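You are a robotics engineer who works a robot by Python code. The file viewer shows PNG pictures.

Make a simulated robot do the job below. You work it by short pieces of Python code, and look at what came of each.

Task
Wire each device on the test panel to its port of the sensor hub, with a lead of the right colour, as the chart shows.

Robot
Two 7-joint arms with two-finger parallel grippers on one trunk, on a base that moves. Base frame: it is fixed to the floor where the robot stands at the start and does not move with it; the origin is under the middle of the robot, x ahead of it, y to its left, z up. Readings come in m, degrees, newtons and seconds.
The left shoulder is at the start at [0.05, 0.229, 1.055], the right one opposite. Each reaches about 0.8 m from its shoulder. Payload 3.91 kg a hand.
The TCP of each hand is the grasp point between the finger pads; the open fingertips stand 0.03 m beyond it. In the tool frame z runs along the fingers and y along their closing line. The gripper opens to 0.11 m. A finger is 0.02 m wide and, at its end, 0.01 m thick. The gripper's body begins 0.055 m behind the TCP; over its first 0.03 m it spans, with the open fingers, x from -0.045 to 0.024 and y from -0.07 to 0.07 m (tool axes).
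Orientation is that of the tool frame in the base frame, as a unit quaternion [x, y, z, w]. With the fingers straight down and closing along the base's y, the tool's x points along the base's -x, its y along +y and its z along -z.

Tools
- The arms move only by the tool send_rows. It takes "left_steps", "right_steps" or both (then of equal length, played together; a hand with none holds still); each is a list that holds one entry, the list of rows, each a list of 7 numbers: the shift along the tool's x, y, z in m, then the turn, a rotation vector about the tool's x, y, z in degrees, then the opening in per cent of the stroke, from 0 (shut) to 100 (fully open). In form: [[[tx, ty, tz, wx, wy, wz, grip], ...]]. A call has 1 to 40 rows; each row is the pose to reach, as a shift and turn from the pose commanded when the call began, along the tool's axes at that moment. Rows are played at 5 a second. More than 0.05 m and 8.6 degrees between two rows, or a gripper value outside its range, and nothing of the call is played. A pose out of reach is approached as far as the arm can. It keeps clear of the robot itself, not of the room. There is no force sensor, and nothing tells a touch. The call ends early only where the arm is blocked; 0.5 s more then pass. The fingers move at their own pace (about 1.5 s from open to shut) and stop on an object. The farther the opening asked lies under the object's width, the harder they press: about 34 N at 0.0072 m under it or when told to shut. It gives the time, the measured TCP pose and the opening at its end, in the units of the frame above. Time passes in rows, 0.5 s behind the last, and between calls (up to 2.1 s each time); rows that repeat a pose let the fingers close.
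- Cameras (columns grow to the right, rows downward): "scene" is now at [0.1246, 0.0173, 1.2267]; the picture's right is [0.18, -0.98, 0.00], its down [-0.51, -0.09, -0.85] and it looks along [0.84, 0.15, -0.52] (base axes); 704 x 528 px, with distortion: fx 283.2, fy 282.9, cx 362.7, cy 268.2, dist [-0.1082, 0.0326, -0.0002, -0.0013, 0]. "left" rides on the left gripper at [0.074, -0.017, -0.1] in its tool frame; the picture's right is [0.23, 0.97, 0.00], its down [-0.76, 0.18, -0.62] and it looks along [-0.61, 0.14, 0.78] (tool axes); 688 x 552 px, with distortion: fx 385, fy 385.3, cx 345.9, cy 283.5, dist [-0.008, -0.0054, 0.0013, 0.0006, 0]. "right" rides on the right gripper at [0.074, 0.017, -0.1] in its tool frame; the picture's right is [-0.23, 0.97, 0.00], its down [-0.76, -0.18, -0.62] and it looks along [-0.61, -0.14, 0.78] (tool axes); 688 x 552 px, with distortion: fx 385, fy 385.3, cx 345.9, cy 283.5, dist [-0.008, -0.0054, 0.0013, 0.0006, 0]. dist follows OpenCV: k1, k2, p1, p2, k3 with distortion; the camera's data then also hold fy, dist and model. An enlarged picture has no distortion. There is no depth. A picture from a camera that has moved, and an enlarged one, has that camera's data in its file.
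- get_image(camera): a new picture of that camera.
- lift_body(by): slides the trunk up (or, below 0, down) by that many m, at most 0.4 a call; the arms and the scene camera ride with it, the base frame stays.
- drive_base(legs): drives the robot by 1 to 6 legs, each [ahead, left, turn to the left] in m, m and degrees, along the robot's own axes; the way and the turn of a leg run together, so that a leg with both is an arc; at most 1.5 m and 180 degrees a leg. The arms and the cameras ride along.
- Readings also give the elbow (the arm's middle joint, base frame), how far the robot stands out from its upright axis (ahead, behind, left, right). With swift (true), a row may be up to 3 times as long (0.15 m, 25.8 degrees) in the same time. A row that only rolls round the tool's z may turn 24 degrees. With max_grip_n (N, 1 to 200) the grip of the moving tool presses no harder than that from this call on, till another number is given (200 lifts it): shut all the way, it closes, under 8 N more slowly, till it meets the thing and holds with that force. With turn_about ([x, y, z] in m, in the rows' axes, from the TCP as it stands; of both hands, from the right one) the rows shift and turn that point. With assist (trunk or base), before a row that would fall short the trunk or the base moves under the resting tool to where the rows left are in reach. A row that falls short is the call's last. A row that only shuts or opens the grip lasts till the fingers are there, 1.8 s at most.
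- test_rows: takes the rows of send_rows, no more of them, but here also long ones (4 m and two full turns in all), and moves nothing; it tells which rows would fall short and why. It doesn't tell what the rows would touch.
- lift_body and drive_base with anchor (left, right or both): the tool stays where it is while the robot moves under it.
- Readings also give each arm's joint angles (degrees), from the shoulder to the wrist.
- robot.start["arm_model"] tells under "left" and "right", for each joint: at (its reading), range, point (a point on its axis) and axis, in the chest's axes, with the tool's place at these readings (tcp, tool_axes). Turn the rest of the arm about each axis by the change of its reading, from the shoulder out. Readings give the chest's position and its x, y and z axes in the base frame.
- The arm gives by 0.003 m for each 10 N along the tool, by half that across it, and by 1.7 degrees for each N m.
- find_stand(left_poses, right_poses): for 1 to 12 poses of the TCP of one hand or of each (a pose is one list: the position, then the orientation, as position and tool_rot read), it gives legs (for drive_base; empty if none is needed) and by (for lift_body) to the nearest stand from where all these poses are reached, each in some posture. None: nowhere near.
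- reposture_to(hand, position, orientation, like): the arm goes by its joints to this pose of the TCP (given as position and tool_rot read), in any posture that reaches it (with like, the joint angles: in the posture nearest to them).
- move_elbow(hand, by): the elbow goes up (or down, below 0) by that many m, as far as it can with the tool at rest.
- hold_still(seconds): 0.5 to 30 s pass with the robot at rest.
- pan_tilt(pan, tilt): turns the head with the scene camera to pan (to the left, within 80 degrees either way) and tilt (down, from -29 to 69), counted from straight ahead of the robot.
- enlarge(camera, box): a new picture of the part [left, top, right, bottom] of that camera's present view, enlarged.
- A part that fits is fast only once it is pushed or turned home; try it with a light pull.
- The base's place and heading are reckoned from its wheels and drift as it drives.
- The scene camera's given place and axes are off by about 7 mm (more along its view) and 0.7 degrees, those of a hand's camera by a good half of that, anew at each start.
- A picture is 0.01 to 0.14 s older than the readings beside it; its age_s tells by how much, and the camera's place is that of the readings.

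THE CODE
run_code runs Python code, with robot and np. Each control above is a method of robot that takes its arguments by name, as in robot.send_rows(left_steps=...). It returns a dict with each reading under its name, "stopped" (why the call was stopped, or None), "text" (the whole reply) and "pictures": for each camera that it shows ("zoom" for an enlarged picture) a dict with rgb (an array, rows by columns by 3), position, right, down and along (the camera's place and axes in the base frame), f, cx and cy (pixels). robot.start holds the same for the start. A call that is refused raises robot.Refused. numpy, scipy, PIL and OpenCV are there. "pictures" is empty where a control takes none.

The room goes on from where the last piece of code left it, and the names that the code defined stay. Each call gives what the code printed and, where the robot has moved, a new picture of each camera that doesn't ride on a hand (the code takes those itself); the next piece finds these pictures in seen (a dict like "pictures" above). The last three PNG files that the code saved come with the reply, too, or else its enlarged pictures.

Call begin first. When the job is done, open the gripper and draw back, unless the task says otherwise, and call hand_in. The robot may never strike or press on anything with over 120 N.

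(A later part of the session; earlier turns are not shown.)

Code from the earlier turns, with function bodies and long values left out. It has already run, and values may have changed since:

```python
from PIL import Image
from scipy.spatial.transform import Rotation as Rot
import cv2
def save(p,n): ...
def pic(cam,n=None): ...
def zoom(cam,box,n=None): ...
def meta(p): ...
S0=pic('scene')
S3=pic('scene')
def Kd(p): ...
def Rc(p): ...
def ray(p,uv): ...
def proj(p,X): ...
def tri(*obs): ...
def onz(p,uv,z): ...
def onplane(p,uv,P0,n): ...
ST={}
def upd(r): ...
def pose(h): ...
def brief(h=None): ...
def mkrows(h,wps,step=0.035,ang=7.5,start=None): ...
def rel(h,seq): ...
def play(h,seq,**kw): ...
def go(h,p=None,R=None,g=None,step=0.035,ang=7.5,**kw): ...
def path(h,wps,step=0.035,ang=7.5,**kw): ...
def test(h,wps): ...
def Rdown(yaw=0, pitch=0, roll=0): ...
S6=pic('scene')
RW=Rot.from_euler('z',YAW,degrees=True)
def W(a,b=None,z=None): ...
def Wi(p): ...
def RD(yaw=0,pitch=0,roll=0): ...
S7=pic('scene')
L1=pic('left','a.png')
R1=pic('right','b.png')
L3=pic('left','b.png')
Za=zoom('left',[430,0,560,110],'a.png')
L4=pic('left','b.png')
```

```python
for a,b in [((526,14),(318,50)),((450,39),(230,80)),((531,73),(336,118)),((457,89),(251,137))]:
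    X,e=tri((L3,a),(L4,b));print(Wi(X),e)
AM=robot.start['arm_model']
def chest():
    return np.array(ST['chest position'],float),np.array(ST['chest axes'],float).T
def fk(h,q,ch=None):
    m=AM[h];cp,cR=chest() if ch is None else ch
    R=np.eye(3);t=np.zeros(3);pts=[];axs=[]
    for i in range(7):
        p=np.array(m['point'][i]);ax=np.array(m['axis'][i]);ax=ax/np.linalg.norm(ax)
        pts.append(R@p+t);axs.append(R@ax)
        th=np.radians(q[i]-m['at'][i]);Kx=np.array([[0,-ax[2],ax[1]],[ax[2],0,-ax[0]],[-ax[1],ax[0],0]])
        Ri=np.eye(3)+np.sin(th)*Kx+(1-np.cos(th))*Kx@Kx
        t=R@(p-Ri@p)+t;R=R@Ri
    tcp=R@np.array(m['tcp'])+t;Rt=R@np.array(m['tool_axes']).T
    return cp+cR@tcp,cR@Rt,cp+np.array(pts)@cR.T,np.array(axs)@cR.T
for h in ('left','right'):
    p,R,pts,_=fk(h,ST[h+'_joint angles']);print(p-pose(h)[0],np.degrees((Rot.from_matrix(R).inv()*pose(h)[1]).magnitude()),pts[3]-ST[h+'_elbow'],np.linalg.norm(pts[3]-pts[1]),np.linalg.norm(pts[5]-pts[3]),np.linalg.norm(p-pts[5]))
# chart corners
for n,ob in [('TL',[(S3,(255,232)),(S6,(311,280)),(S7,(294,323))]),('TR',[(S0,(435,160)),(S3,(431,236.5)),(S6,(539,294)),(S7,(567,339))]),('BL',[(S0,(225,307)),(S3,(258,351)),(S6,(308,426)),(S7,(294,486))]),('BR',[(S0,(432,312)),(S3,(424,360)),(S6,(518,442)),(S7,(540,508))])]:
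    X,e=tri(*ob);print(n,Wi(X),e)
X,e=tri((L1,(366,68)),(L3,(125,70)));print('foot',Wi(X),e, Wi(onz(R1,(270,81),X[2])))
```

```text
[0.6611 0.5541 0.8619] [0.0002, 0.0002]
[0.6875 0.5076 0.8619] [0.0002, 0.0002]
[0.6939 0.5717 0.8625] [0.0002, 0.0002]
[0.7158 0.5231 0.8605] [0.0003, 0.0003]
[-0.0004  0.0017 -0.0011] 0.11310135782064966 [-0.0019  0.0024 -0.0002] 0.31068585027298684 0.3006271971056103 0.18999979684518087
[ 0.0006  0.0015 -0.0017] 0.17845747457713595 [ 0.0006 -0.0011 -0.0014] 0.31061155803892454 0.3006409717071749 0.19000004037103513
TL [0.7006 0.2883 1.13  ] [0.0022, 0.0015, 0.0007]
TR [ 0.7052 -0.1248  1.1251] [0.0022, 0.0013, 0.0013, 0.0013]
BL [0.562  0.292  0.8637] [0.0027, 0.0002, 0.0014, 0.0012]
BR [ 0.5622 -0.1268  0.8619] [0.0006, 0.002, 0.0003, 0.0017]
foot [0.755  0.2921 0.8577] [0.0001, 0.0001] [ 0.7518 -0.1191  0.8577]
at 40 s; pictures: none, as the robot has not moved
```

```python
ZT=0.853
CH=np.array([[0.558,0.853],[0.702,1.132],[0.712,1.128],[0.745,0.86],[0.757,0.858],[0.757,0.853]]);CHB=(-0.128,0.294)
def sd_poly(P,poly):
    d=np.full(len(P),9.);ins=np.zeros(len(P),bool)
    for i in range(len(poly)):
        a,b=poly[i],poly[(i+1)%len(poly)];e=b-a
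        t=np.clip((P-a)@e/(e@e),0,1);d=np.minimum(d,np.linalg.norm(P-a-t[:,None]*e,axis=1))
        if a[1]!=b[1]:
            ins^=((a[1]>P[:,1])!=(b[1]>P[:,1]))&(P[:,0]<a[0]+(P[:,1]-a[1])*e[0]/e[1])
    return np.where(ins,-d,d)
def sd_ext(P,poly,br):
    d=sd_poly(P[:,[0,2]],poly);e=np.maximum(br[0]-P[:,1],P[:,1]-br[1])
    return np.minimum(np.maximum(d,e),0)+np.hypot(np.maximum(d,0),np.maximum(e,0))
PAN=np.array([[0.975,0.853],[0.975,1.19],[1.0,1.23],[1.1,1.23],[1.1,0.853]]);PANB=(-0.23,0.47)
def hand_spheres(h,p,R,w=0.03):
    s=1 if h=='right' else -1
    L=[]
    for y in(-0.05,-0.025,0,0.025,0.05):
        for x in(-0.03,0.009):
            for z in(-0.07,-0.095): L.append((x,y,z,0.016))
    L+=[(0,0,-0.125,0.045),(0,0,-0.155,0.04),(0,0,-0.19,0.045),(0.083,0.019*s,-0.112,0.028),(0.05,0.01*s,-0.125,0.02)]
    for sy in(-1,1):
        L+=[(0,sy*(w/2+0.005),0.02,0.009),(0,sy*(w/2+0.008),0.0,0.012),(0,sy*(w/2+0.009),-0.025,0.013),(0,sy*(w/2+0.009),-0.045,0.014)]
    L=np.array(L);return p+L[:,:3]@R.T,L[:,3]
def arm_spheres(h,q,ch=None):
    p,R,pts,_=fk(h,q,ch)
    t=np.linspace(0,1,9)[:,None]
    P=np.vstack([pts[1]+(pts[3]-pts[1])*t,pts[3]+(pts[5]-pts[3])*t])
    r=np.r_[np.full(9,0.06),np.linspace(0.058,0.038,9)]
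    return P,r,p,R
RWm=RW.as_matrix()
def clear(h,q=None,ch=None,w=None):
    q=ST[h+'_joint angles'] if q is None else q
    P,r,p,R=arm_spheres(h,q,ch);H,hr=hand_spheres(h,p,R,ST[h+'_width'] if w is None else w)
    P=P@RWm;H=H@RWm
    return dict(arm_chart=round(float((sd_ext(P,CH,CHB)-r).min()),3),hand_chart=round(float((sd_ext(H,CH,CHB)-hr).min()),3),panel=round(float(min((sd_ext(P,PAN,PANB)-r).min(),(sd_ext(H,PAN,PANB)-hr).min())),3),table=round(float(min((P[:,2]-r).min(),(H[:,2]-hr).min())-ZT),3))
def st(h):
    p,R=pose(h);M=(RW.inv()*R).as_matrix()
    print(h,'W',Wi(p),'z',M[:,2].round(3),'y',M[:,1].round(3),'w',ST[h+'_width'],'q',ST[h+'_joint angles'],clear(h))
def shot(h,n=None):
    p=pic(h,n);p['tp'],p['tR']=pose(h);p['h']=h;return p
VL=[]
go('left',W(0.76,0.45,1.22),RD(0,0))
for pos,R in [((0.86,0.30,1.17),RD(-25,20)),((0.88,0.14,1.13),RD(0,20)),((0.89,0.12,1.06),RD(0,25))]:
    go('left',W(pos),R);st('left');VL.append(shot('left'))
save(VL[0],'a.png');save(VL[1],'b.png');save(VL[2],'c.png')
```

```text
left W [0.8618 0.3009 1.1719] z [ 0.312 -0.145 -0.939] y [ 0.422  0.907 -0.   ] w 0.1097 q [107.5, 35.2, -102.2, 86.0, 95.9, -70.9, 25.4] {'arm_chart': 0.196, 'hand_chart': 0.102, 'panel': 0.074, 'table': 0.29}
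left W [0.8817 0.1411 1.1259] z [ 0.34   0.002 -0.94 ] y [-0.001  1.     0.002] w 0.1097 q [102.5, 4.0, -105.6, 64.9, 90.0, -72.3, 61.7] {'arm_chart': 0.144, 'hand_chart': 0.064, 'panel': 0.074, 'table': 0.246}
left W [0.8896 0.1172 1.0617] z [ 0.419 -0.    -0.908] y [ 0.  1. -0.] w 0.1097 q [96.2, -0.5, -110.5, 62.4, 81.8, -63.9, 67.9] {'arm_chart': 0.093, 'hand_chart': 0.027, 'panel': 0.068, 'table': 0.182}
at 47 s; pictures: scene, a.png, b.png, c.png
```

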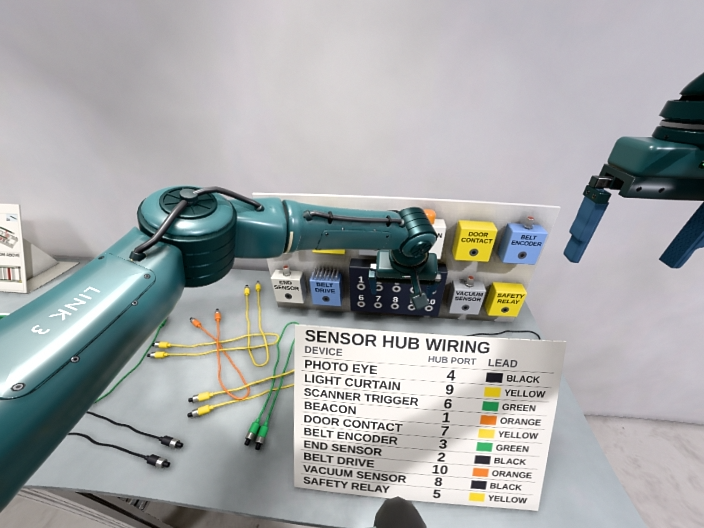

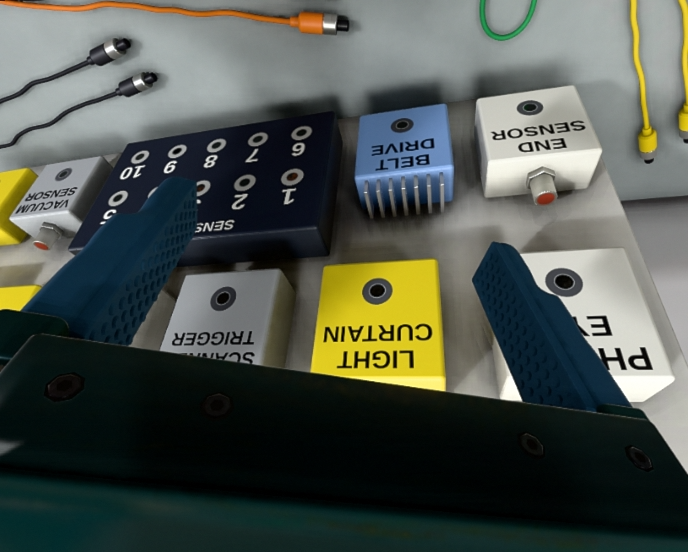

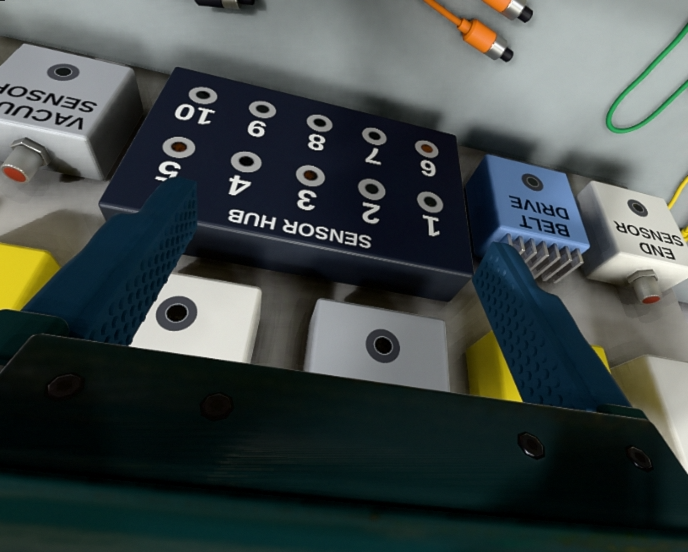

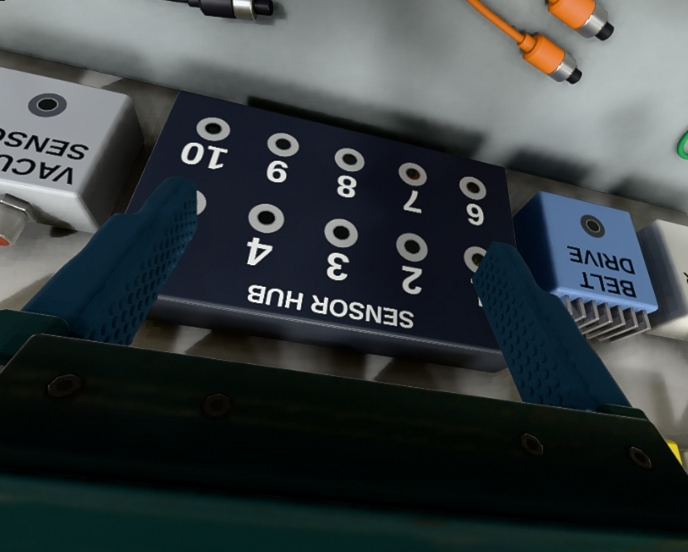

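```python
def handclear(h,seq,w=None):
    best=dict(chart=9,panel=9,table=9)
    for p,R,g in seq:
        H,hr=hand_spheres(h,p,R.as_matrix(),0.11*g/100 if w is None else w);H=H@RWm
        best['chart']=min(best['chart'],(sd_ext(H,CH,CHB)-hr).min());best['panel']=min(best['panel'],(sd_ext(H,PAN,PANB)-hr).min());best['table']=min(best['table'],(H[:,2]-hr).min()-ZT)
    return {k:round(float(v),3) for k,v in best.items()}
def jac(h,q,ch):
    p,R,pts,ax=fk(h,q,ch);return p,R,np.vstack([np.cross(ax,p-pts).T,ax.T]),pts
def ik_step(h,q,p1,R1,ch,it=12):
    q=np.array(q,float);rg=np.array(AM[h]['range'])
    for _ in range(it):
        p,R,J,_p=jac(h,q,ch);e=np.r_[p1-p,Rot.from_matrix(R1@R.T).as_rotvec()]
        if np.linalg.norm(e[:3])<2e-4 and np.linalg.norm(e[3:])<2e-3: break
        Wt=np.ones(7)
        for k in range(2):
            Jw=J*Wt;dq=np.degrees(Wt*(Jw.T@np.linalg.solve(Jw@Jw.T+1e-4*np.eye(6),e)))
            bad=((q+dq<rg[:,0])|(q+dq>rg[:,1]))&(Wt>0)
            if not bad.any():break
            Wt[bad]=0
        q=np.clip(q+np.clip(dq,-15,15),rg[:,0],rg[:,1])
    p,R,_,_2=fk(h,q,ch)
    return q,np.linalg.norm(p1-p)+0.1*Rot.from_matrix(R1@R.T).magnitude()
def predict(h,seq,q=None,ch=None):
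    ch=chest() if ch is None else ch;q=ST[h+'_joint angles'] if q is None else q;m=9;em=0
    for p,R,g in seq:
        q,e=ik_step(h,q,p,R.as_matrix(),ch);em=max(em,e)
        P,r,_,_2=arm_spheres(h,q,ch);m=min(m,(sd_ext(P@RWm,CH,CHB)-r).min())
    return round(float(m),3),round(float(em),4),np.round(q)
def sgo(h,wps,step=0.035,ang=7.5,minc=0.02,minp=0.0,chunk=40,**kw):
    seq=mkrows(h,wps,step,ang);c=handclear(h,seq);a=predict(h,seq)
    if c['chart']<minc or c['panel']<minp or a[0]<minc or c['table']<-0.001:
        print('REFUSED by my check',c,a);return False
    for i in range(0,len(seq),chunk):
        if not play(h,seq[i:i+chunk],**kw): st(h);return False
        if chunk<40 and clear(h)['arm_chart']<minc-0.005: print('arm near chart');st(h);return False
    return True
for pos,R in [((0.89,0.15,1.16),RD(0,20)),((0.88,0.10,1.15),RD(30,15)),((0.88,0.28,1.17),RD(0,25,-25)),((0.87,0.03,1.18),RD(0,20,20)),((0.87,0.37,1.05),RD(-35,35))]:
    if pos[1]>0.35: sgo('left',[(W(0.86,0.40,1.2),RD(-20,20))])
    if sgo('left',[(W(pos),R)]): st('left');VL.append(shot('left'))
sgo('left',[(W(0.80,0.45,1.2),RD(0,10)),(W(0.72,0.5,1.25),RD(0,0))])
VR=[]
sgo('right',[(W(0.82,-0.05,1.25),RD(0,10))])
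for pos,R in [((0.86,-0.08,1.18),RD(20,20)),((0.88,0.08,1.14),RD(0,20)),((0.88,0.12,1.15),RD(-30,15)),((0.88,0.0,1.17),RD(0,25,25)),((0.87,0.15,1.18),RD(0,20,-20)),((0.87,-0.10,1.17),RD(-10,15)),((0.88,-0.19,1.06),RD(35,35))]:
    if pos[1]<-0.15: sgo('right',[(W(0.86,-0.22,1.2),RD(20,20))])
    if sgo('right',[(W(pos),R)]): st('right');VR.append(shot('right'))
sgo('right',[(W(0.82,-0.22,1.22),RD(10,10))])
def mosaic(ims,n,cols=2,s=0.5):
    ims=[cv2.resize(i,None,fx=s,fy=s,interpolation=cv2.INTER_AREA) for i in ims]
    hh=max(i.shape[0] for i in ims);ww=max(i.shape[1] for i in ims)
    rows=(len(ims)+cols-1)//cols;M=np.zeros((rows*hh,cols*ww,3),np.uint8)
    for k,i in enumerate(ims): M[k//cols*hh:k//cols*hh+i.shape[0],k%cols*ww:k%cols*ww+i.shape[1]]=i
    Image.fromarray(M).save(n)
mosaic([v['rgb'] for v in VL[3:]+VR],'a.png',4,0.4)
```

```text
left W [0.8887 0.1508 1.1596] z [ 0.346  0.002 -0.938] y [-0.001  1.     0.002] w 0.1097 q [104.3, 5.1, -103.5, 63.7, 91.1, -74.8, 58.8] {'arm_chart': 0.164, 'hand_chart': 0.094, 'panel': 0.071, 'table': 0.277}
left W [0.8798 0.1013 1.1507] z [ 0.223  0.131 -0.966] y [-0.503  0.864  0.001] w 0.1097 q [101.0, -12.0, -102.8, 40.1, 93.7, -86.4, 81.2] {'arm_chart': 0.149, 'hand_chart': 0.109, 'panel': 0.051, 'table': 0.268}
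left W [0.8798 0.279  1.1684] z [ 0.425 -0.387 -0.818] y [ 0.004  0.905 -0.426] w 0.1097 q [100.3, 39.9, -96.6, 88.6, 94.1, -55.3, 54.5] {'arm_chart': 0.18, 'hand_chart': 0.089, 'panel': 0.078, 'table': 0.264}
!! None ['left hand out of reach, approached as far as the arm can: row 8 (row 8: joint 2 at its end (1 is at the shoulder); short by 0.027 m and 5.0 degrees)']
left W [0.8725 0.0556 1.1805] z [ 0.344  0.247 -0.906] y [-0.002  0.965  0.262] w 0.1097 q [99.4, -23.6, -94.0, 29.5, 75.9, -92.7, 48.8] {'arm_chart': 0.155, 'hand_chart': 0.1, 'panel': 0.088, 'table': 0.284}
left W [0.8673 0.3696 1.0495] z [ 0.466 -0.331 -0.82 ] y [ 0.572  0.82  -0.006] w 0.1097 q [77.7, 51.9, -86.9, 92.2, 78.4, -48.9, 7.0] {'arm_chart': 0.135, 'hand_chart': 0.086, 'panel': 0.055, 'table': 0.171}
right W [ 0.8596 -0.0806  1.1826] z [ 0.323  0.112 -0.94 ] y [-0.344  0.939 -0.006] w 0.1098 q [107.4, 45.6, -101.4, 88.1, -85.8, 73.1, -157.4] {'arm_chart': 0.184, 'hand_chart': 0.107, 'panel': 0.079, 'table': 0.302}
right W [0.8802 0.0829 1.1428] z [ 0.337  0.008 -0.942] y [-0.002  1.     0.008] w 0.1098 q [103.3, 18.0, -104.2, 76.3, -92.2, 72.6, -120.3] {'arm_chart': 0.157, 'hand_chart': 0.078, 'panel': 0.078, 'table': 0.262}
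right W [0.8795 0.12   1.1481] z [ 0.227 -0.137 -0.964] y [ 0.504  0.864 -0.004] w 0.1098 q [102.9, 4.6, -104.3, 60.4, -87.6, 83.9, -94.6] {'arm_chart': 0.161, 'hand_chart': 0.106, 'panel': 0.052, 'table': 0.267}
right W [ 0.8796 -0.0019  1.1689] z [ 0.42  0.39 -0.82] y [-0.009  0.905  0.426] w 0.1098 q [99.2, 43.2, -96.0, 89.1, -85.5, 55.6, -128.2] {'arm_chart': 0.149, 'hand_chart': 0.092, 'panel': 0.076, 'table': 0.266}
right W [0.8724 0.1516 1.1808] z [ 0.338 -0.325 -0.883] y [ 0.007  0.939 -0.343] w 0.1098 q [107.3, -5.3, -107.8, 56.4, -92.2, 90.4, -123.9] {'arm_chart': 0.18, 'hand_chart': 0.099, 'panel': 0.086, 'table': 0.281}
right W [ 0.8704 -0.1007  1.1688] z [ 0.257 -0.04  -0.966] y [0.171 0.985 0.005] w 0.1098 q [109.0, 40.9, -106.9, 82.0, -86.6, 77.9, -129.7] {'arm_chart': 0.182, 'hand_chart': 0.112, 'panel': 0.08, 'table': 0.288}
!! None ['right hand out of reach, approached as far as the arm can: row 5 (row 5: joint 7 at its end (1 is at the shoulder); short by 0.015 m and 4.0 degrees)']
right W [ 0.8633 -0.2062  1.1987] z [ 0.316  0.093 -0.944] y [-0.274  0.962  0.003] w 0.1098 q [109.2, 55.8, -101.9, 79.6, -82.6, 77.0, -172.4] {'arm_chart': 0.224, 'hand_chart': 0.14, 'panel': 0.086, 'table': 0.317}
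!! None ['right hand out of reach, approached as far as the arm can: row 1 (row 1: joint 7 at its end (1 is at the shoulder); short by 0.02 m and 4.0 degrees)']
right W [ 0.8635 -0.2035  1.1913] z [ 0.33   0.099 -0.939] y [-0.292  0.956 -0.002] w 0.1098 q [98.4, 57.0, -87.0, 80.9, -89.8, 80.7, -172.3] {'arm_chart': 0.21, 'hand_chart': 0.136, 'panel': 0.085, 'table': 0.311}
at 75 s; pictures: scene, a.png
```

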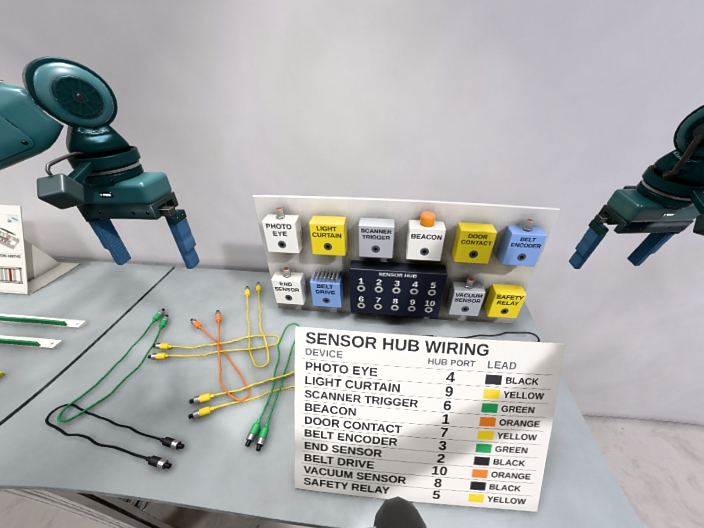

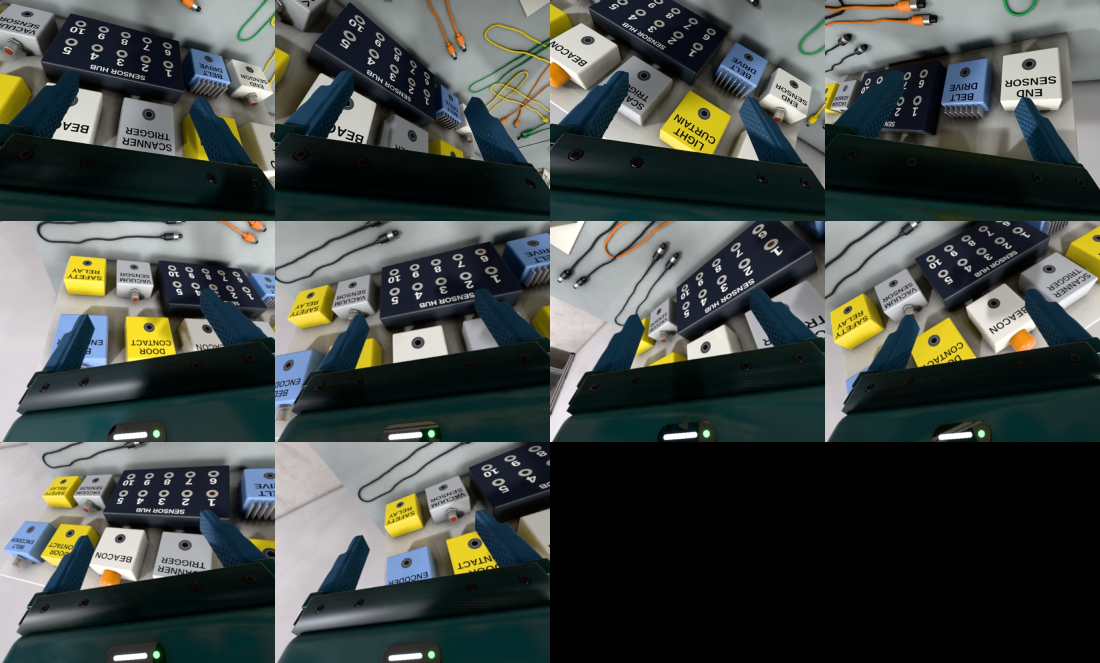

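```python
from scipy import ndimage as ndi
from scipy.optimize import least_squares
SK={}
pl=lambda p,uv: Wi(onplane(p,uv,W(0.975,0,0),W(1,0,0)))
for i,uv in enumerate([(430,202),(371,188),(310,175),(246,161),(178,146),(426,148),(374,136),(319,123),(262,110),(202,95)]): SK[str(i+1)]=pl(VL[1],uv)
SK.update(VAC=pl(VL[1],(63,72)),BEACON=pl(VL[1],(176,313)),SCAN=pl(VL[1],(383,346)),DRIVE=pl(VL[0],(402,125)),END=pl(VL[0],(530,107)),CURT=pl(VL[0],(377,291)),EYE=pl(VL[0],(563,282)))
SK.update(RELAY=pl(VR[0],(87*2.5,(263-221)*2.5)),DOOR=pl(VR[0],(149*2.5,(327-221)*2.5)),ENC=pl(VR[5],(414*2.5-688,(544-442)*2.5)))
for k,v in SK.items(): print(k,v)
def rectify(p,C,ex,ey,half,res):
    n=int(half/res);g=np.arange(-n,n+1)*res
    X=C+g[None,:,None]*ex+g[:,None,None]*ey
    uv=proj(p,X.reshape(-1,3)).reshape(2*n+1,2*n+1,2).astype(np.float32)
    return cv2.remap(p['rgb'],uv[...,0],uv[...,1],cv2.INTER_CUBIC),uv
ims=[rectify(VL[2],W(SK[k]),W(0,-1,0),W(0,0,-1),0.015,0.0001)[0] for k in('8','3','VAC','DRIVE')]
mosaic(ims,'a.png',4,0.8)
```

```text
1 [0.975  0.2158 0.9845]
2 [0.975  0.1697 0.9834]
3 [0.975  0.1241 0.9837]
4 [0.975  0.0785 0.9836]
5 [0.975  0.0319 0.9832]
6 [0.975  0.215  0.9228]
7 [0.975  0.1698 0.9234]
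8 [0.975  0.1239 0.9235]
9 [0.975  0.0783 0.924 ]
10 [0.975  0.0318 0.9229]
VAC [ 0.975  -0.0648  0.9329]
BEACON [0.975  0.0675 1.1063]
SCAN [0.975  0.1818 1.1064]
DRIVE [0.975  0.3096 0.9383]
END [0.975  0.4144 0.9381]
CURT [0.975  0.2933 1.1082]
EYE [0.975  0.4046 1.108 ]
RELAY [ 0.975  -0.1616  0.9318]
DOOR [ 0.975  -0.0395  1.102 ]
ENC [ 0.975  -0.1365  1.0647]
at 75 s; pictures: a.png
```

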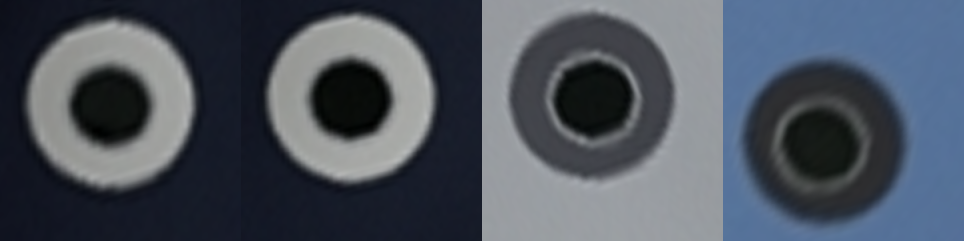

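```python
SK['ENC']=np.array([0.975,-0.152,1.105])
def find_ring(p,Cw,hub,search=0.012,occl_ok=False):
    C=W(Cw);ex,ey=W(0,-1,0),W(0,0,-1);res=0.00025
    Xc=(C-p['position'])@Rc(p)
    if Xc[2]<0.03: return None
    u=proj(p,C);H_,W_=p['rgb'].shape[:2]
    if not(8<u[0]<W_-8 and 8<u[1]<H_-8): return None
    im,uv=rectify(p,C,ex,ey,0.014+search,res);g=im.astype(np.float32).max(2)
    n=int(0.0135/res);rr=np.hypot(*np.mgrid[-n:n+1,-n:n+1])*res
    T=np.where(rr<0.005,0.05,np.where(rr<0.0104,1.0,0.15)) if hub else np.where(rr<0.005,0.05,np.where(rr<0.0104,0.4,1.0))
    T=cv2.GaussianBlur(T.astype(np.float32),(0,0),1.5)
    m=cv2.matchTemplate(g,T,cv2.TM_CCOEFF_NORMED);_,sc,_,loc=cv2.minMaxLoc(m)
    if sc<(0.55 if occl_ok else 0.75): return None
    c=np.array(loc,float)+n;gs=cv2.GaussianBlur(g,(0,0),1.2)
    th=np.linspace(0,2*np.pi,72,endpoint=False);rs=np.arange(0.0082,0.0126,0.00005)/res
    for it in range(2):
        xs=c[0]+np.cos(th)[:,None]*rs;ys=c[1]+np.sin(th)[:,None]*rs
        pr=ndi.map_coordinates(gs,[ys,xs],order=1);d=np.gradient(ndi.gaussian_filter1d(pr,3,axis=1),axis=1)*(-1 if hub else 1)
        k=d.argmax(1);P=np.c_[xs[np.arange(72),k],ys[np.arange(72),k]]
        f=least_squares(lambda x:np.linalg.norm(P-x[:2],axis=1)-x[2],[*c,0.0104/res],loss='cauchy',f_scale=0.8);c=f.x[:2]
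    inl=(np.abs(f.fun)<1.6).mean()
    if inl<(0.5 if occl_ok else 0.85): return None
    N=(g.shape[0]-1)/2;X=C+(c[0]-N)*res*ex+(c[1]-N)*res*ey
    return proj(p,X),f.x[2]*res,sc,inl
OBS=[]
views=VL+VR
for vi,v in enumerate(views):
    s=[]
    for k in SK:
        o=find_ring(v,SK[k],k.isdigit(),0.014)
        if o: OBS.append((vi,k,o[0]));s.append(k)
    print(vi,v['h'],s)
# nominal mounts
MN={}
for h,V in(('left',VL),('right',VR)):
    ts=np.array([v['tR'].inv().apply(v['position']-v['tp']) for v in V]);Rs=Rot.from_matrix([v['tR'].as_matrix().T@Rc(v) for v in V])
    MN[h]=(ts.mean(0),Rs.mean());print(h,ts.mean(0),ts.std(0),np.degrees((Rs*Rs.mean().inv()).magnitude()))
```

```text
0 left ['1', '2', '5', '6', '7', '8', '9', '10', 'VAC', 'SCAN', 'DRIVE', 'END', 'CURT', 'EYE']
1 left ['1', '2', '3', '4', '5', '6', '7', '8', '9', '10', 'VAC', 'BEACON', 'SCAN', 'DRIVE', 'END']
2 left ['2', '3', '4', '6', '7', '8', '9', '10', 'VAC', 'DRIVE']
3 left ['1', '2', '3', '4', '5', '6', '7', '8', '9', '10', 'VAC', 'SCAN', 'DRIVE', 'END']
4 left ['1', '2', '3', '4', '5', '6', '7', '8', '9', '10', 'SCAN', 'DRIVE']
5 left ['1', '2', '3', '4', '6', '7', '8', 'BEACON', 'SCAN', 'DRIVE', 'END', 'CURT']
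6 left ['1', '6', '7', '9', '10', 'VAC', 'DRIVE', 'END']
7 right ['1', '2', '4', '5', 'VAC', 'BEACON', 'RELAY', 'DOOR']
8 right ['1', '2', '3', '4', '5', '6', '7', '8', '10', 'VAC', 'BEACON', 'DRIVE', 'RELAY', 'ENC']
9 right ['1', '2', '3', '4', '5', '6', '7', '8', 'BEACON']
10 right ['1', '2', '3', '4', '5', '7', '8', '9', '10', 'VAC', 'BEACON', 'SCAN', 'RELAY', 'DOOR']
11 right ['1', '2', '3', '4', '5', '6', '8', '10', 'BEACON', 'SCAN', 'DOOR', 'ENC']
12 right ['4', '5', '8', '9', '10', 'VAC', 'RELAY', 'DOOR', 'ENC']
left [ 0.0738 -0.0168 -0.0997] [0.0008 0.0006 0.0007] [0.0251 0.0344 0.0979 0.2093 0.0689 0.1154 0.1404]
right [ 0.073   0.0173 -0.1003] [0.0008 0.0007 0.0007] [0.1431 0.0999 0.1361 0.0864 0.0954 0.2131]
at 75 s; pictures: none, as the robot has not moved
```

```python
for h,s in(('left',-1),('right',1)):
    M=np.array([[-0.23*s,0.97,0],[-0.76,-0.18*s,-0.62],[-0.61,-0.14*s,0.78]]).T
    MN[h]=(np.array([0.074,0.017*s,-0.1]),MN[h][1])
def toolavg(v):
    t,Rm=MN[v['h']];R2=Rot.from_matrix(Rc(v))*Rm.inv();R=Rot.concatenate([v['tR'],R2]).mean()
    return (v['tp']+v['position']-R.apply(t))/2,R
def camfrom(v,tp,tR,d):
    t,Rm=MN[v['h']];R=(tR*Rm*Rot.from_rotvec(d[3:])).as_matrix()
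    c={k:v[k] for k in v if k in('rgb','f','fy','cx','cy','dist','h')}
    c.update(position=tp+tR.apply(t+d[:3]),right=R[:,0],down=R[:,1],along=R[:,2],tp=tp,tR=tR);return c
keys=list(SK);TA=[toolavg(v) for v in views]
def ba_res(x):
    dm={'left':x[:6],'right':x[6:12]};P=x[12:72].reshape(20,3);dv=x[72:].reshape(-1,6);out=[]
    for vi,v in enumerate(views):
        c=camfrom(v,TA[vi][0]+dv[vi,:3],Rot.from_rotvec(dv[vi,3:])*TA[vi][1],dm[v['h']])
        ob=[o for o in OBS if o[0]==vi]
        out.append(((proj(c,P[[keys.index(o[1]) for o in ob]]@RWm.T)-np.array([o[2] for o in ob]))/0.25).ravel())
    out+=[(dv[:,:3]/0.0005).ravel(),(dv[:,3:]/np.radians(0.08)).ravel(),x[[0,1,2,6,7,8]]/0.003,x[[3,4,5,9,10,11]]/np.radians(0.4),(P[:,0]-0.975)/0.02]
    return np.concatenate(out)
x0=np.r_[np.zeros(12),np.array([SK[k] for k in keys]).ravel(),np.zeros(6*len(views))]
f=least_squares(ba_res,x0,loss='soft_l1',x_scale=0.001);x=f.x
print('rms px',0.25*np.sqrt(np.mean(f.fun[:2*len(OBS)]**2)))
cov=np.linalg.inv(f.jac.T@f.jac);sd=np.sqrt(np.diag(cov))
DM={'left':x[:6],'right':x[6:12]}
for h,o in(('left',0),('right',6)):print(h,x[o:o+3]*1000,np.degrees(x[o+3:o+6]),sd[o:o+3]*1000,np.degrees(sd[o+3:o+6]))
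for k,P in zip(keys,x[12:72].reshape(20,3)): SK[k]=P;print(k,P)
dv=x[72:].reshape(-1,6);print(dv[:,:3].std(0)*1000,np.degrees(dv[:,3:].std(0)))
```

```text
rms px 0.03109420427699425
left [ 0.3326 -0.755   3.5758] [ 0.0661 -0.0046  0.2609] [0.8262 0.7456 1.1062] [0.0861 0.0986 0.0972]
right [ 2.5545 -3.6039 -5.2344] [-0.0294  0.1457 -0.132 ] [0.8507 0.7836 1.1412] [0.0936 0.0996 0.0954]
1 [0.9731 0.2137 0.9854]
2 [0.9728 0.1689 0.9854]
3 [0.9725 0.1241 0.9854]
4 [0.9721 0.0793 0.9854]
5 [0.9718 0.0345 0.9854]
6 [0.9731 0.2136 0.9257]
7 [0.9727 0.1689 0.9257]
8 [0.9725 0.1241 0.9256]
9 [0.9721 0.0793 0.9256]
10 [0.9718 0.0345 0.9256]
VAC [ 0.9711 -0.0602  0.9356]
BEACON [0.9721 0.0684 1.1049]
SCAN [0.9728 0.1799 1.1049]
DRIVE [0.9738 0.3082 0.9356]
END [0.9746 0.4127 0.9356]
CURT [0.9741 0.2913 1.1047]
EYE [0.975  0.4031 1.1046]
RELAY [ 0.9704 -0.1649  0.9354]
DOOR [ 0.9713 -0.0432  1.1049]
ENC [ 0.9706 -0.1548  1.1048]
[0.3172 0.3026 0.3269] [0.0302 0.0337 0.0389]
at 75 s; pictures: none, as the robot has not moved
```

```python
def cal(v):
    tp,tR=toolavg(v);return camfrom(v,tp,tR,DM[v['h']])
def cshot(h,n=None): return cal(shot(h,n))
def czoom(h,box,n=None):
    p=zoom(h,box,n);b=pic(h);b['tp'],b['tR']=pose(h);b['h']=h;c=cal(b)
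    dR=Rc(b).T@Rc(p);R=Rc(c)@dR
    c2=dict(rgb=p['rgb'],f=p['f'],fy=p.get('fy',p['f']),cx=p['cx'],cy=p['cy'],h=h,position=c['position'],right=R[:,0],down=R[:,1],along=R[:,2],tp=c['tp'],tR=c['tR'])
    return c2
print(meta(Za),meta(L3))
print(robot.test_rows(right_steps=[[[0,0,0,0,0,0,100]]])['text'])
sgo('right',[(W(0.70,-0.25,1.27),RD(0,10))]);st('right')
try:
    r=upd(robot.reposture_to(hand='right',position=list(W(0.70,-0.27,1.28)),orientation=list(RD(0,10).as_quat()),like=[110,50,-95,95,95,-90,40]));print(r['stopped'])
except robot.Refused as e: print(e)
st('right');st('left')
```

```text
{'position': array([0.6805, 0.5393, 1.1671]), 'right': array([-0.3616,  0.9308,  0.055 ]), 'down': array([0.861 , 0.3107, 0.4026]), 'along': array([ 0.3577,  0.1929, -0.9137]), 'f': 1862.1, 'cx': -383.7, 'cy': 1389.6, 'age_s': 0.032} {'position': array([0.6805, 0.5393, 1.1671]), 'right': array([-0.3616,  0.9308,  0.055 ]), 'down': array([0.861 , 0.3107, 0.4026]), 'along': array([ 0.3577,  0.1929, -0.9137]), 'f': 385.0, 'cx': 345.9, 'cy': 283.5, 'fy': 385.3, 'dist': array([-0.008 , -0.0054,  0.0013,  0.0006,  0.    ]), 'model': 'radial', 'age_s': 0.032}
every row is in reach
right W [ 0.6997 -0.2512  1.2706] z [ 0.178  0.005 -0.984] y [-0.009  1.     0.004] w 0.1098 q [110.2, 75.9, -81.0, 103.9, -82.8, 107.4, -150.9] {'arm_chart': 0.301, 'hand_chart': 0.126, 'panel': 0.27, 'table': 0.372}
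None
right W [ 0.6997 -0.2703  1.2841] z [ 0.178  0.    -0.984] y [0.001 1.    0.001] w 0.1098 q [136.3, 75.5, -109.5, 100.3, 101.5, -103.7, 25.0] {'arm_chart': 0.323, 'hand_chart': 0.148, 'panel': 0.273, 'table': 0.373}
left W [0.7217 0.4972 1.2472] z [ 0.006 -0.    -1.   ] y [-0.002  1.    -0.   ] w 0.1097 q [105.0, 63.9, -81.3, 98.2, 100.1, -110.5, 36.5] {'arm_chart': 0.328, 'hand_chart': 0.166, 'panel': 0.242, 'table': 0.366}
at 82 s; pictures: scene
```

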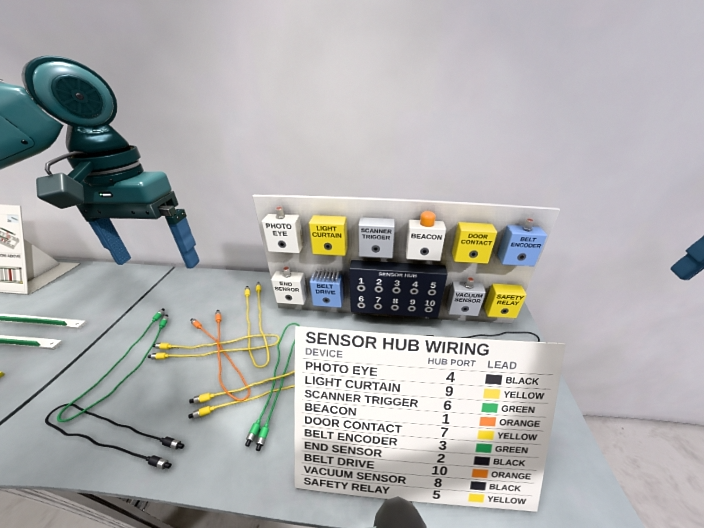

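```python
sgo('right',[(W(0.82,-0.27,1.22),RD(90,10)),(W(0.82,-0.24,1.10),RD(90,20))]);st('right')
Ra=cshot('right','a.png')
sgo('left',[(W(0.82,0.45,1.20),RD(-60,10)),(W(0.82,0.43,1.10),RD(-90,20))]);st('left')
La=cshot('left','b.png')
```

```text
right W [ 0.8203 -0.2382  1.1011] z [-0.005  0.336 -0.942] y [-1.     0.001  0.006] w 0.1098 q [101.0, 57.1, -109.3, 67.2, 119.2, -81.0, -83.9] {'arm_chart': 0.199, 'hand_chart': 0.103, 'panel': 0.081, 'table': 0.22}
left W [0.8194 0.4321 1.1012] z [-0.001 -0.343 -0.939] y [ 1.    -0.002 -0.   ] w 0.1097 q [82.9, 51.9, -79.9, 78.7, 102.9, -84.8, -64.5] {'arm_chart': 0.233, 'hand_chart': 0.128, 'panel': 0.079, 'table': 0.221}
at 89 s; pictures: scene, a.png, b.png
```

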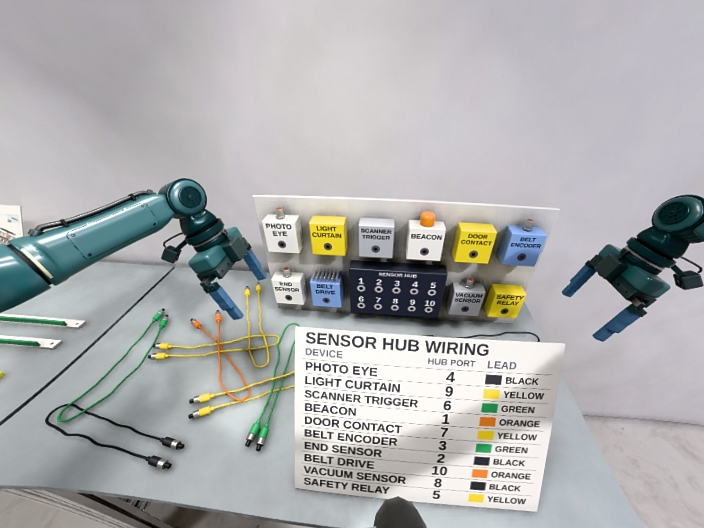

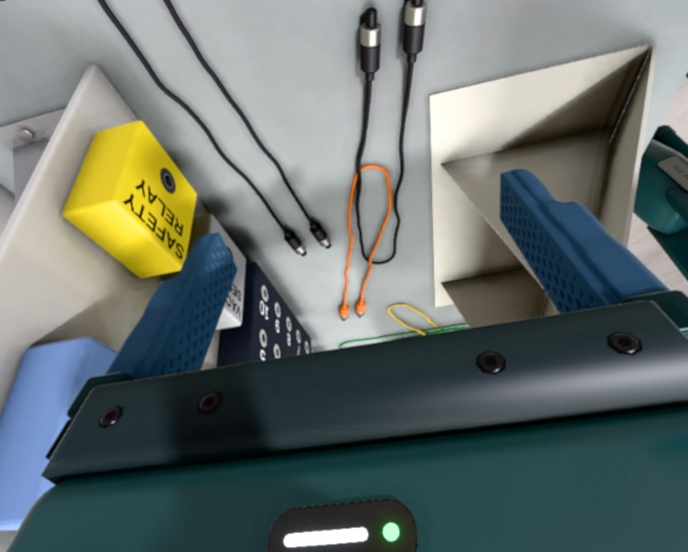

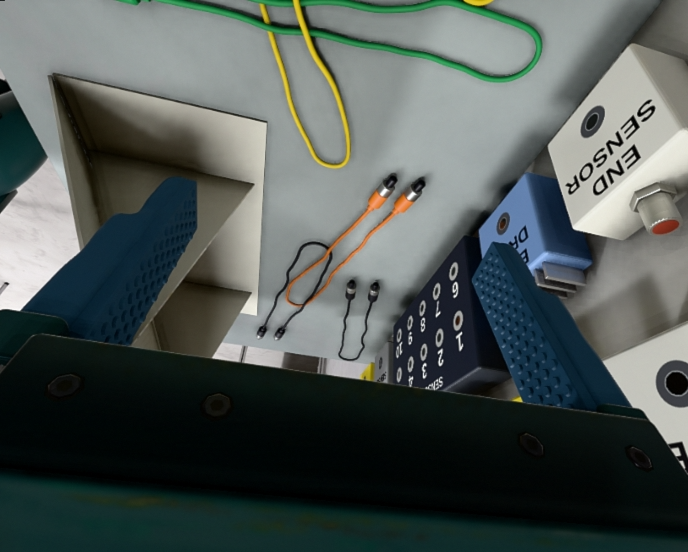

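```python
def cal_old(p,h):
    t,Rm=MN[h];v=dict(p);v['h']=h;v['tR']=Rot.from_matrix(Rc(p))*Rm.inv();v['tp']=p['position']-v['tR'].apply(t);return cal(v)
L3c=cal_old(L3,'left');L4c=cal_old(L4,'left');Zac=cal_old(Za,'left')
for a,b in [((526,14),(318,50)),((450,39),(230,80)),((531,73),(336,118)),((457,89),(251,137))]:
    X,e=tri((L3c,a),(L4c,b));print(Wi(X),e)
# plug: origin at nut face, axis toward tip. segments (s0,s1,r)
DIM=dict(pin=0.010,rp=0.0046,nut=0.011,rb=0.009,body=0.0335,rel=0.041,rr=0.0042)
def contour(c,O,u,D=None,nseg=8):
    D=DIM if D is None else D
    cp=c['position'];pts=[];tan=[];tag=[]
    v=cp-O;vp=v-u*(v@u);d=np.linalg.norm(vp);e1=vp/d;e2=np.cross(u,e1);ax=v@u
    def side(s0,s1,r,n,t):
        al=np.arccos(r/d)
        for sg in(-1,1):
            off=r*(np.cos(al)*e1+sg*np.sin(al)*e2)
            for s in np.linspace(s0,s1,n): pts.append(O+u*s+off);tan.append(u);tag.append(t)
    def arc(s,r,n,t,back=False,lim=1.25):
        for a in np.linspace(-lim,lim,n)+(np.pi if back else 0):
            pts.append(O+u*s+r*(np.cos(a)*e1+np.sin(a)*e2));tan.append(-np.sin(a)*e1+np.cos(a)*e2);tag.append(t)
    side(-D['body']+0.003,-D['nut']-0.001,D['rb'],12,'body');side(-D['nut']+0.001,-0.001,D['rb'],6,'nut')
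    hid=max(0,-(ax/d))*np.sqrt(D['rb']**2-D['rp']**2)
    side(min(hid+0.001,D['pin']-0.002),D['pin']-0.0012,D['rp'],5,'pin')
    arc(-D['nut'],D['rb'],11,'nb');arc(0,D['rb'],9,'face')
    arc(D['pin']-0.0003,D['rp']-0.0003,7,'tip',back=ax>D['pin'],lim=1.0)
    side(-D['rel']+0.001,-D['body']-0.003,D['rr'],4,'rel')
    return np.array(pts),np.array(tan),np.array(tag)
def edgeim(c,sig):
    key='_g%g'%sig
    if key not in c:
        im=cv2.GaussianBlur(np.sqrt(c['rgb'].astype(np.float32)/255+0.02),(0,0),sig)
        c[key]=(cv2.Sobel(im,-1,1,0,ksize=3)/8*sig,cv2.Sobel(im,-1,0,1,ksize=3)/8*sig)
    return c[key]
def fproj(c,X):
    if '_R' not in c: c['_R']=Rc(c)
    Xc=(X-c['position'])@c['_R'];x=Xc[:,0]/Xc[:,2];y=Xc[:,1]/Xc[:,2]
    if 'dist' in c:
        k1,k2,p1,p2,_=c['dist'];r2=x*x+y*y;m=1+k1*r2+k2*r2*r2
        x,y=x*m+2*p1*x*y+p2*(r2+2*x*x),y*m+p1*(r2+2*y*y)+2*p2*x*y
    return np.c_[c['f']*x+c['cx'],c.get('fy',c['f'])*y+c['cy']]
def pscore(c,O,u,sig,D=None,skip=(),detail=False):
    P,T,tag=contour(c,O,u,D);m=~np.isin(tag,skip);P,T,tag=P[m],T[m],tag[m]
    uv=fproj(c,P);t=fproj(c,P+T*1e-4)-uv;t/=np.linalg.norm(t,axis=1)[:,None]+1e-12
    gx,gy=edgeim(c,sig);mx=uv[:,0:1].astype(np.float32);my=uv[:,1:2].astype(np.float32)
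    x0=np.clip(uv[:,0],0,gx.shape[1]-1.001);y0=np.clip(uv[:,1],0,gx.shape[0]-1.001);i=x0.astype(int);j=y0.astype(int);fx=(x0-i)[:,None];fy=(y0-j)[:,None]
    bil=lambda G:(G[j,i]*(1-fx)+G[j,i+1]*fx)*(1-fy)+(G[j+1,i]*(1-fx)+G[j+1,i+1]*fx)*fy
    g=np.linalg.norm(bil(gx)*-t[:,1:2]+bil(gy)*t[:,0:1],axis=1)
    s=np.sqrt(g+0.003)
    if detail: return {k:round(float(s[tag==k].mean()),2) for k in set(tag)}
    return s.mean()
from scipy.optimize import minimize
def drawplug(c,O,u,im=None,pad=25,sc=None,extra=None):
    P,_,_2=contour(c,O,u);uv=fproj(c,P)
    allp=uv if extra is None else np.vstack([uv,extra])
    lo=np.maximum(allp.min(0)-pad,0).astype(int);hi=np.minimum(allp.max(0)+pad,c['rgb'].shape[1::-1]).astype(int)
    sc=380/max(hi-lo) if sc is None else sc
    im=cv2.resize(c['rgb'][lo[1]:hi[1],lo[0]:hi[0]],None,fx=sc,fy=sc,interpolation=cv2.INTER_CUBIC).copy()
    for q in uv: cv2.circle(im,tuple(np.round((q-lo+0.5)*sc-0.5).astype(int)),1,(255,0,255),-1)
    if extra is not None:
        for q in extra: cv2.circle(im,tuple(np.round((q-lo+0.5)*sc-0.5).astype(int)),1,(0,255,255),-1)
    return im
def hd(deg): return W(np.cos(np.radians(deg)),np.sin(np.radians(deg)),0)
def fitdims(x0):
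    names=list(DIM)
    def un(x):
        D={k:DIM[k]+x[5+i]*0.001 for i,k in enumerate(names)};D['body']=DIM['body'];D['rel']=DIM['rel']
        u=hd(x[3]*3+x0[3]);u=u*np.cos(np.radians(x[4]))+np.array([0,0,np.sin(np.radians(x[4]))])
        return W(np.array(x0[:3])+x[:3]*0.001),u,D
    x=np.zeros(12)
    for s1,s2 in((8,2),(4,1.2),(2.5,0.8)):
        x=minimize(lambda x:-(pscore(Zac,*un(x)[:2],s1,un(x)[2])+pscore(L4c,*un(x)[:2],s2,un(x)[2]))+1e-4*(x@x),x,method='Powell',options=dict(xtol=1e-2,ftol=1e-5)).x
    return un(x)
res=[fitdims([0.666,0.5455,0.862,119.5]),fitdims([0.698,0.5625,0.862,114])]
for O,u,D in res: print(Wi(O),Wi(u),{k:round(v*1000,2) for k,v in D.items()})
mosaic([drawplug(Zac,*res[0][:2]),drawplug(L4c,*res[0][:2]),drawplug(Zac,*res[1][:2]),drawplug(L4c,*res[1][:2])],'a.png',2,1)
```

```text
[0.6597 0.554  0.8591] [0.0, 0.0]
[0.6858 0.5074 0.8588] [0.0, 0.0]
[0.6925 0.5714 0.8596] [0.0001, 0.0001]
[0.7142 0.5228 0.8574] [0.0, 0.0]
[0.6649 0.5437 0.8569] [-0.5047  0.8622 -0.0435] {'pin': np.float64(11.43), 'rp': np.float64(4.29), 'nut': np.float64(12.23), 'rb': np.float64(7.9), 'body': 33.5, 'rel': 41.0, 'rr': np.float64(3.95)}
[0.697  0.5611 0.8566] [-0.4155  0.9088 -0.0385] {'pin': np.float64(11.47), 'rp': np.float64(4.31), 'nut': np.float64(12.2), 'rb': np.float64(7.91), 'body': 33.5, 'rel': 41.0, 'rr': np.float64(3.93)}
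at 89 s; pictures: a.png
```

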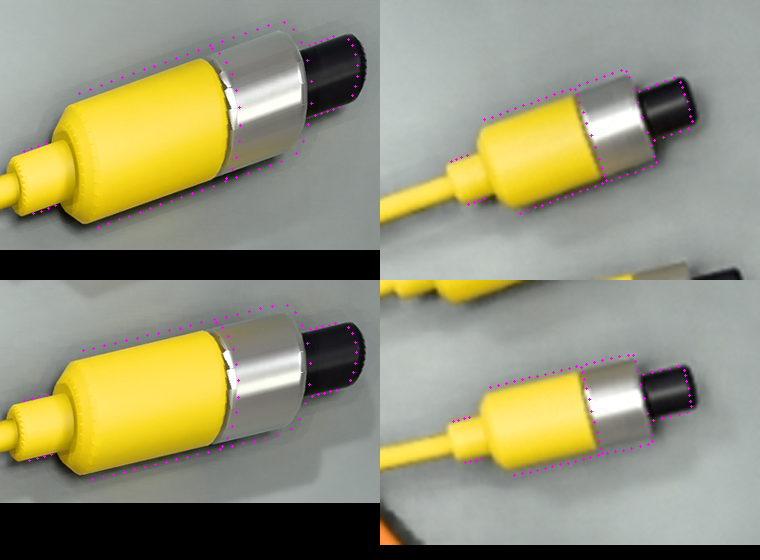

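```python
ZT=0.850;ZP=0.858
DIM.update(pin=0.0116,rp=0.0043,nut=0.0122,rb=0.0079,body=0.0355,rel=0.043,rr=0.004)
def fit_table(cs,a,b,head,rng=0.006,hr=10,free_z=False,z=None,nst=150):
    z=ZP if z is None else z
    def un(x):
        u=hd(head+x[2]*3)
        if free_z: u=u*np.cos(np.radians(3*x[4]))+np.array([0,0,np.sin(np.radians(3*x[4]))])
        M=W(a+x[0]*1e-3,b+x[1]*1e-3,z+(x[3]*1e-3 if free_z else 0))
        return M+u*0.012,u   # (a,b) = nut/body border
    def cost(x,mm):
        O,u=un(x);return -np.mean([pscore(c,O,u,max(0.8,round(mm*1e-3*c['f']/np.linalg.norm(W(a,b,z)-c['position']),1))) for c in cs])
    n=5 if free_z else 3;rs=np.random.RandomState(0)
    X=rs.uniform(-1,1,(nst,n))*np.array([rng*1e3,rng*1e3,hr/3,2,1])[:n];X[0]=0
    X=X[np.argsort([cost(x,1.3) for x in X])[:5]];out=[]
    for x in X:
        for mm in(1.0,0.4): r=minimize(cost,x,args=(mm,),method='Nelder-Mead',options=dict(initial_simplex=np.vstack([x,x+np.eye(n)*mm]),xatol=0.03,fatol=1e-5));x=r.x
        out.append((r.fun,x))
    f,x=min(out,key=lambda t:t[0]);O,u=un(x);return O,u,-f
def head_of(u): v=Wi(u);return float(np.degrees(np.arctan2(v[1],v[0])))
O,u,s=fit_table([Zac,L4c],0.671,0.533,120,free_z=True);print(Wi(O),Wi(u),s)
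ims=[drawplug(Zac,O,u),drawplug(L4c,O,u)]
O,u,s=fit_table([L4c],0.671,0.533,120);print(Wi(O),Wi(u),s)
mosaic(ims,'a.png',2,1)
def omap(c,ar,br,res=0.0007,z=None,n=None,grid=0.05):
    z=ZP if z is None else z
    A=np.arange(ar[1],ar[0],-res);B=np.arange(br[1],br[0],-res)
    X=np.stack([*np.meshgrid(A,B,indexing='ij'),np.full((len(A),len(B)),z)],-1).reshape(-1,3)@RWm.T
    Xc=(X-c['position'])@Rc(c);uv=fproj(c,X);uv[(Xc[:,2]<0.01)|(np.hypot(Xc[:,0],Xc[:,1])>1.9*Xc[:,2])]=-10
    uv=uv.reshape(len(A),len(B),2).astype(np.float32);im=cv2.remap(c['rgb'],uv[...,0],uv[...,1],cv2.INTER_CUBIC)
    ov=im.copy()
    for a in np.arange(np.ceil(ar[0]/grid)*grid,ar[1],grid): y=int(round((ar[1]-a)/res));cv2.line(ov,(0,y),(len(B),y),(0,0,255),1)
    for b in np.arange(np.ceil(br[0]/grid)*grid,br[1],grid): x=int(round((br[1]-b)/res));cv2.line(ov,(x,0),(x,len(A)),(0,0,255),1)
    im=cv2.addWeighted(im,0.78,ov,0.22,0)
    for a in np.arange(np.ceil(ar[0]/grid)*grid,ar[1],grid): cv2.putText(im,'%.2f'%a,(1,int((ar[1]-a)/res)-2),0,0.38,(255,0,0),1)
    for b in np.arange(np.ceil(br[0]/grid)*grid,br[1],grid): cv2.putText(im,'%.2f'%b,(int((br[1]-b)/res)+2,10),0,0.38,(255,0,0),1)
    if n: Image.fromarray(im).save(n)
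    return im
omap(cal_old(R1,'right'),(0.72,1.0),(-0.35,0.3),n='b.png')
omap(S7,(0.48,1.12),(0.2,0.95),0.001,n='c.png');
```

```text
[0.6649 0.5436 0.8568] [-0.5054  0.8607 -0.0614] 0.3469557269685446
[0.6647 0.5439 0.858 ] [-0.5027  0.8645  0.    ] 0.3015245602628955
at 89 s; pictures: a.png, b.png, c.png
```

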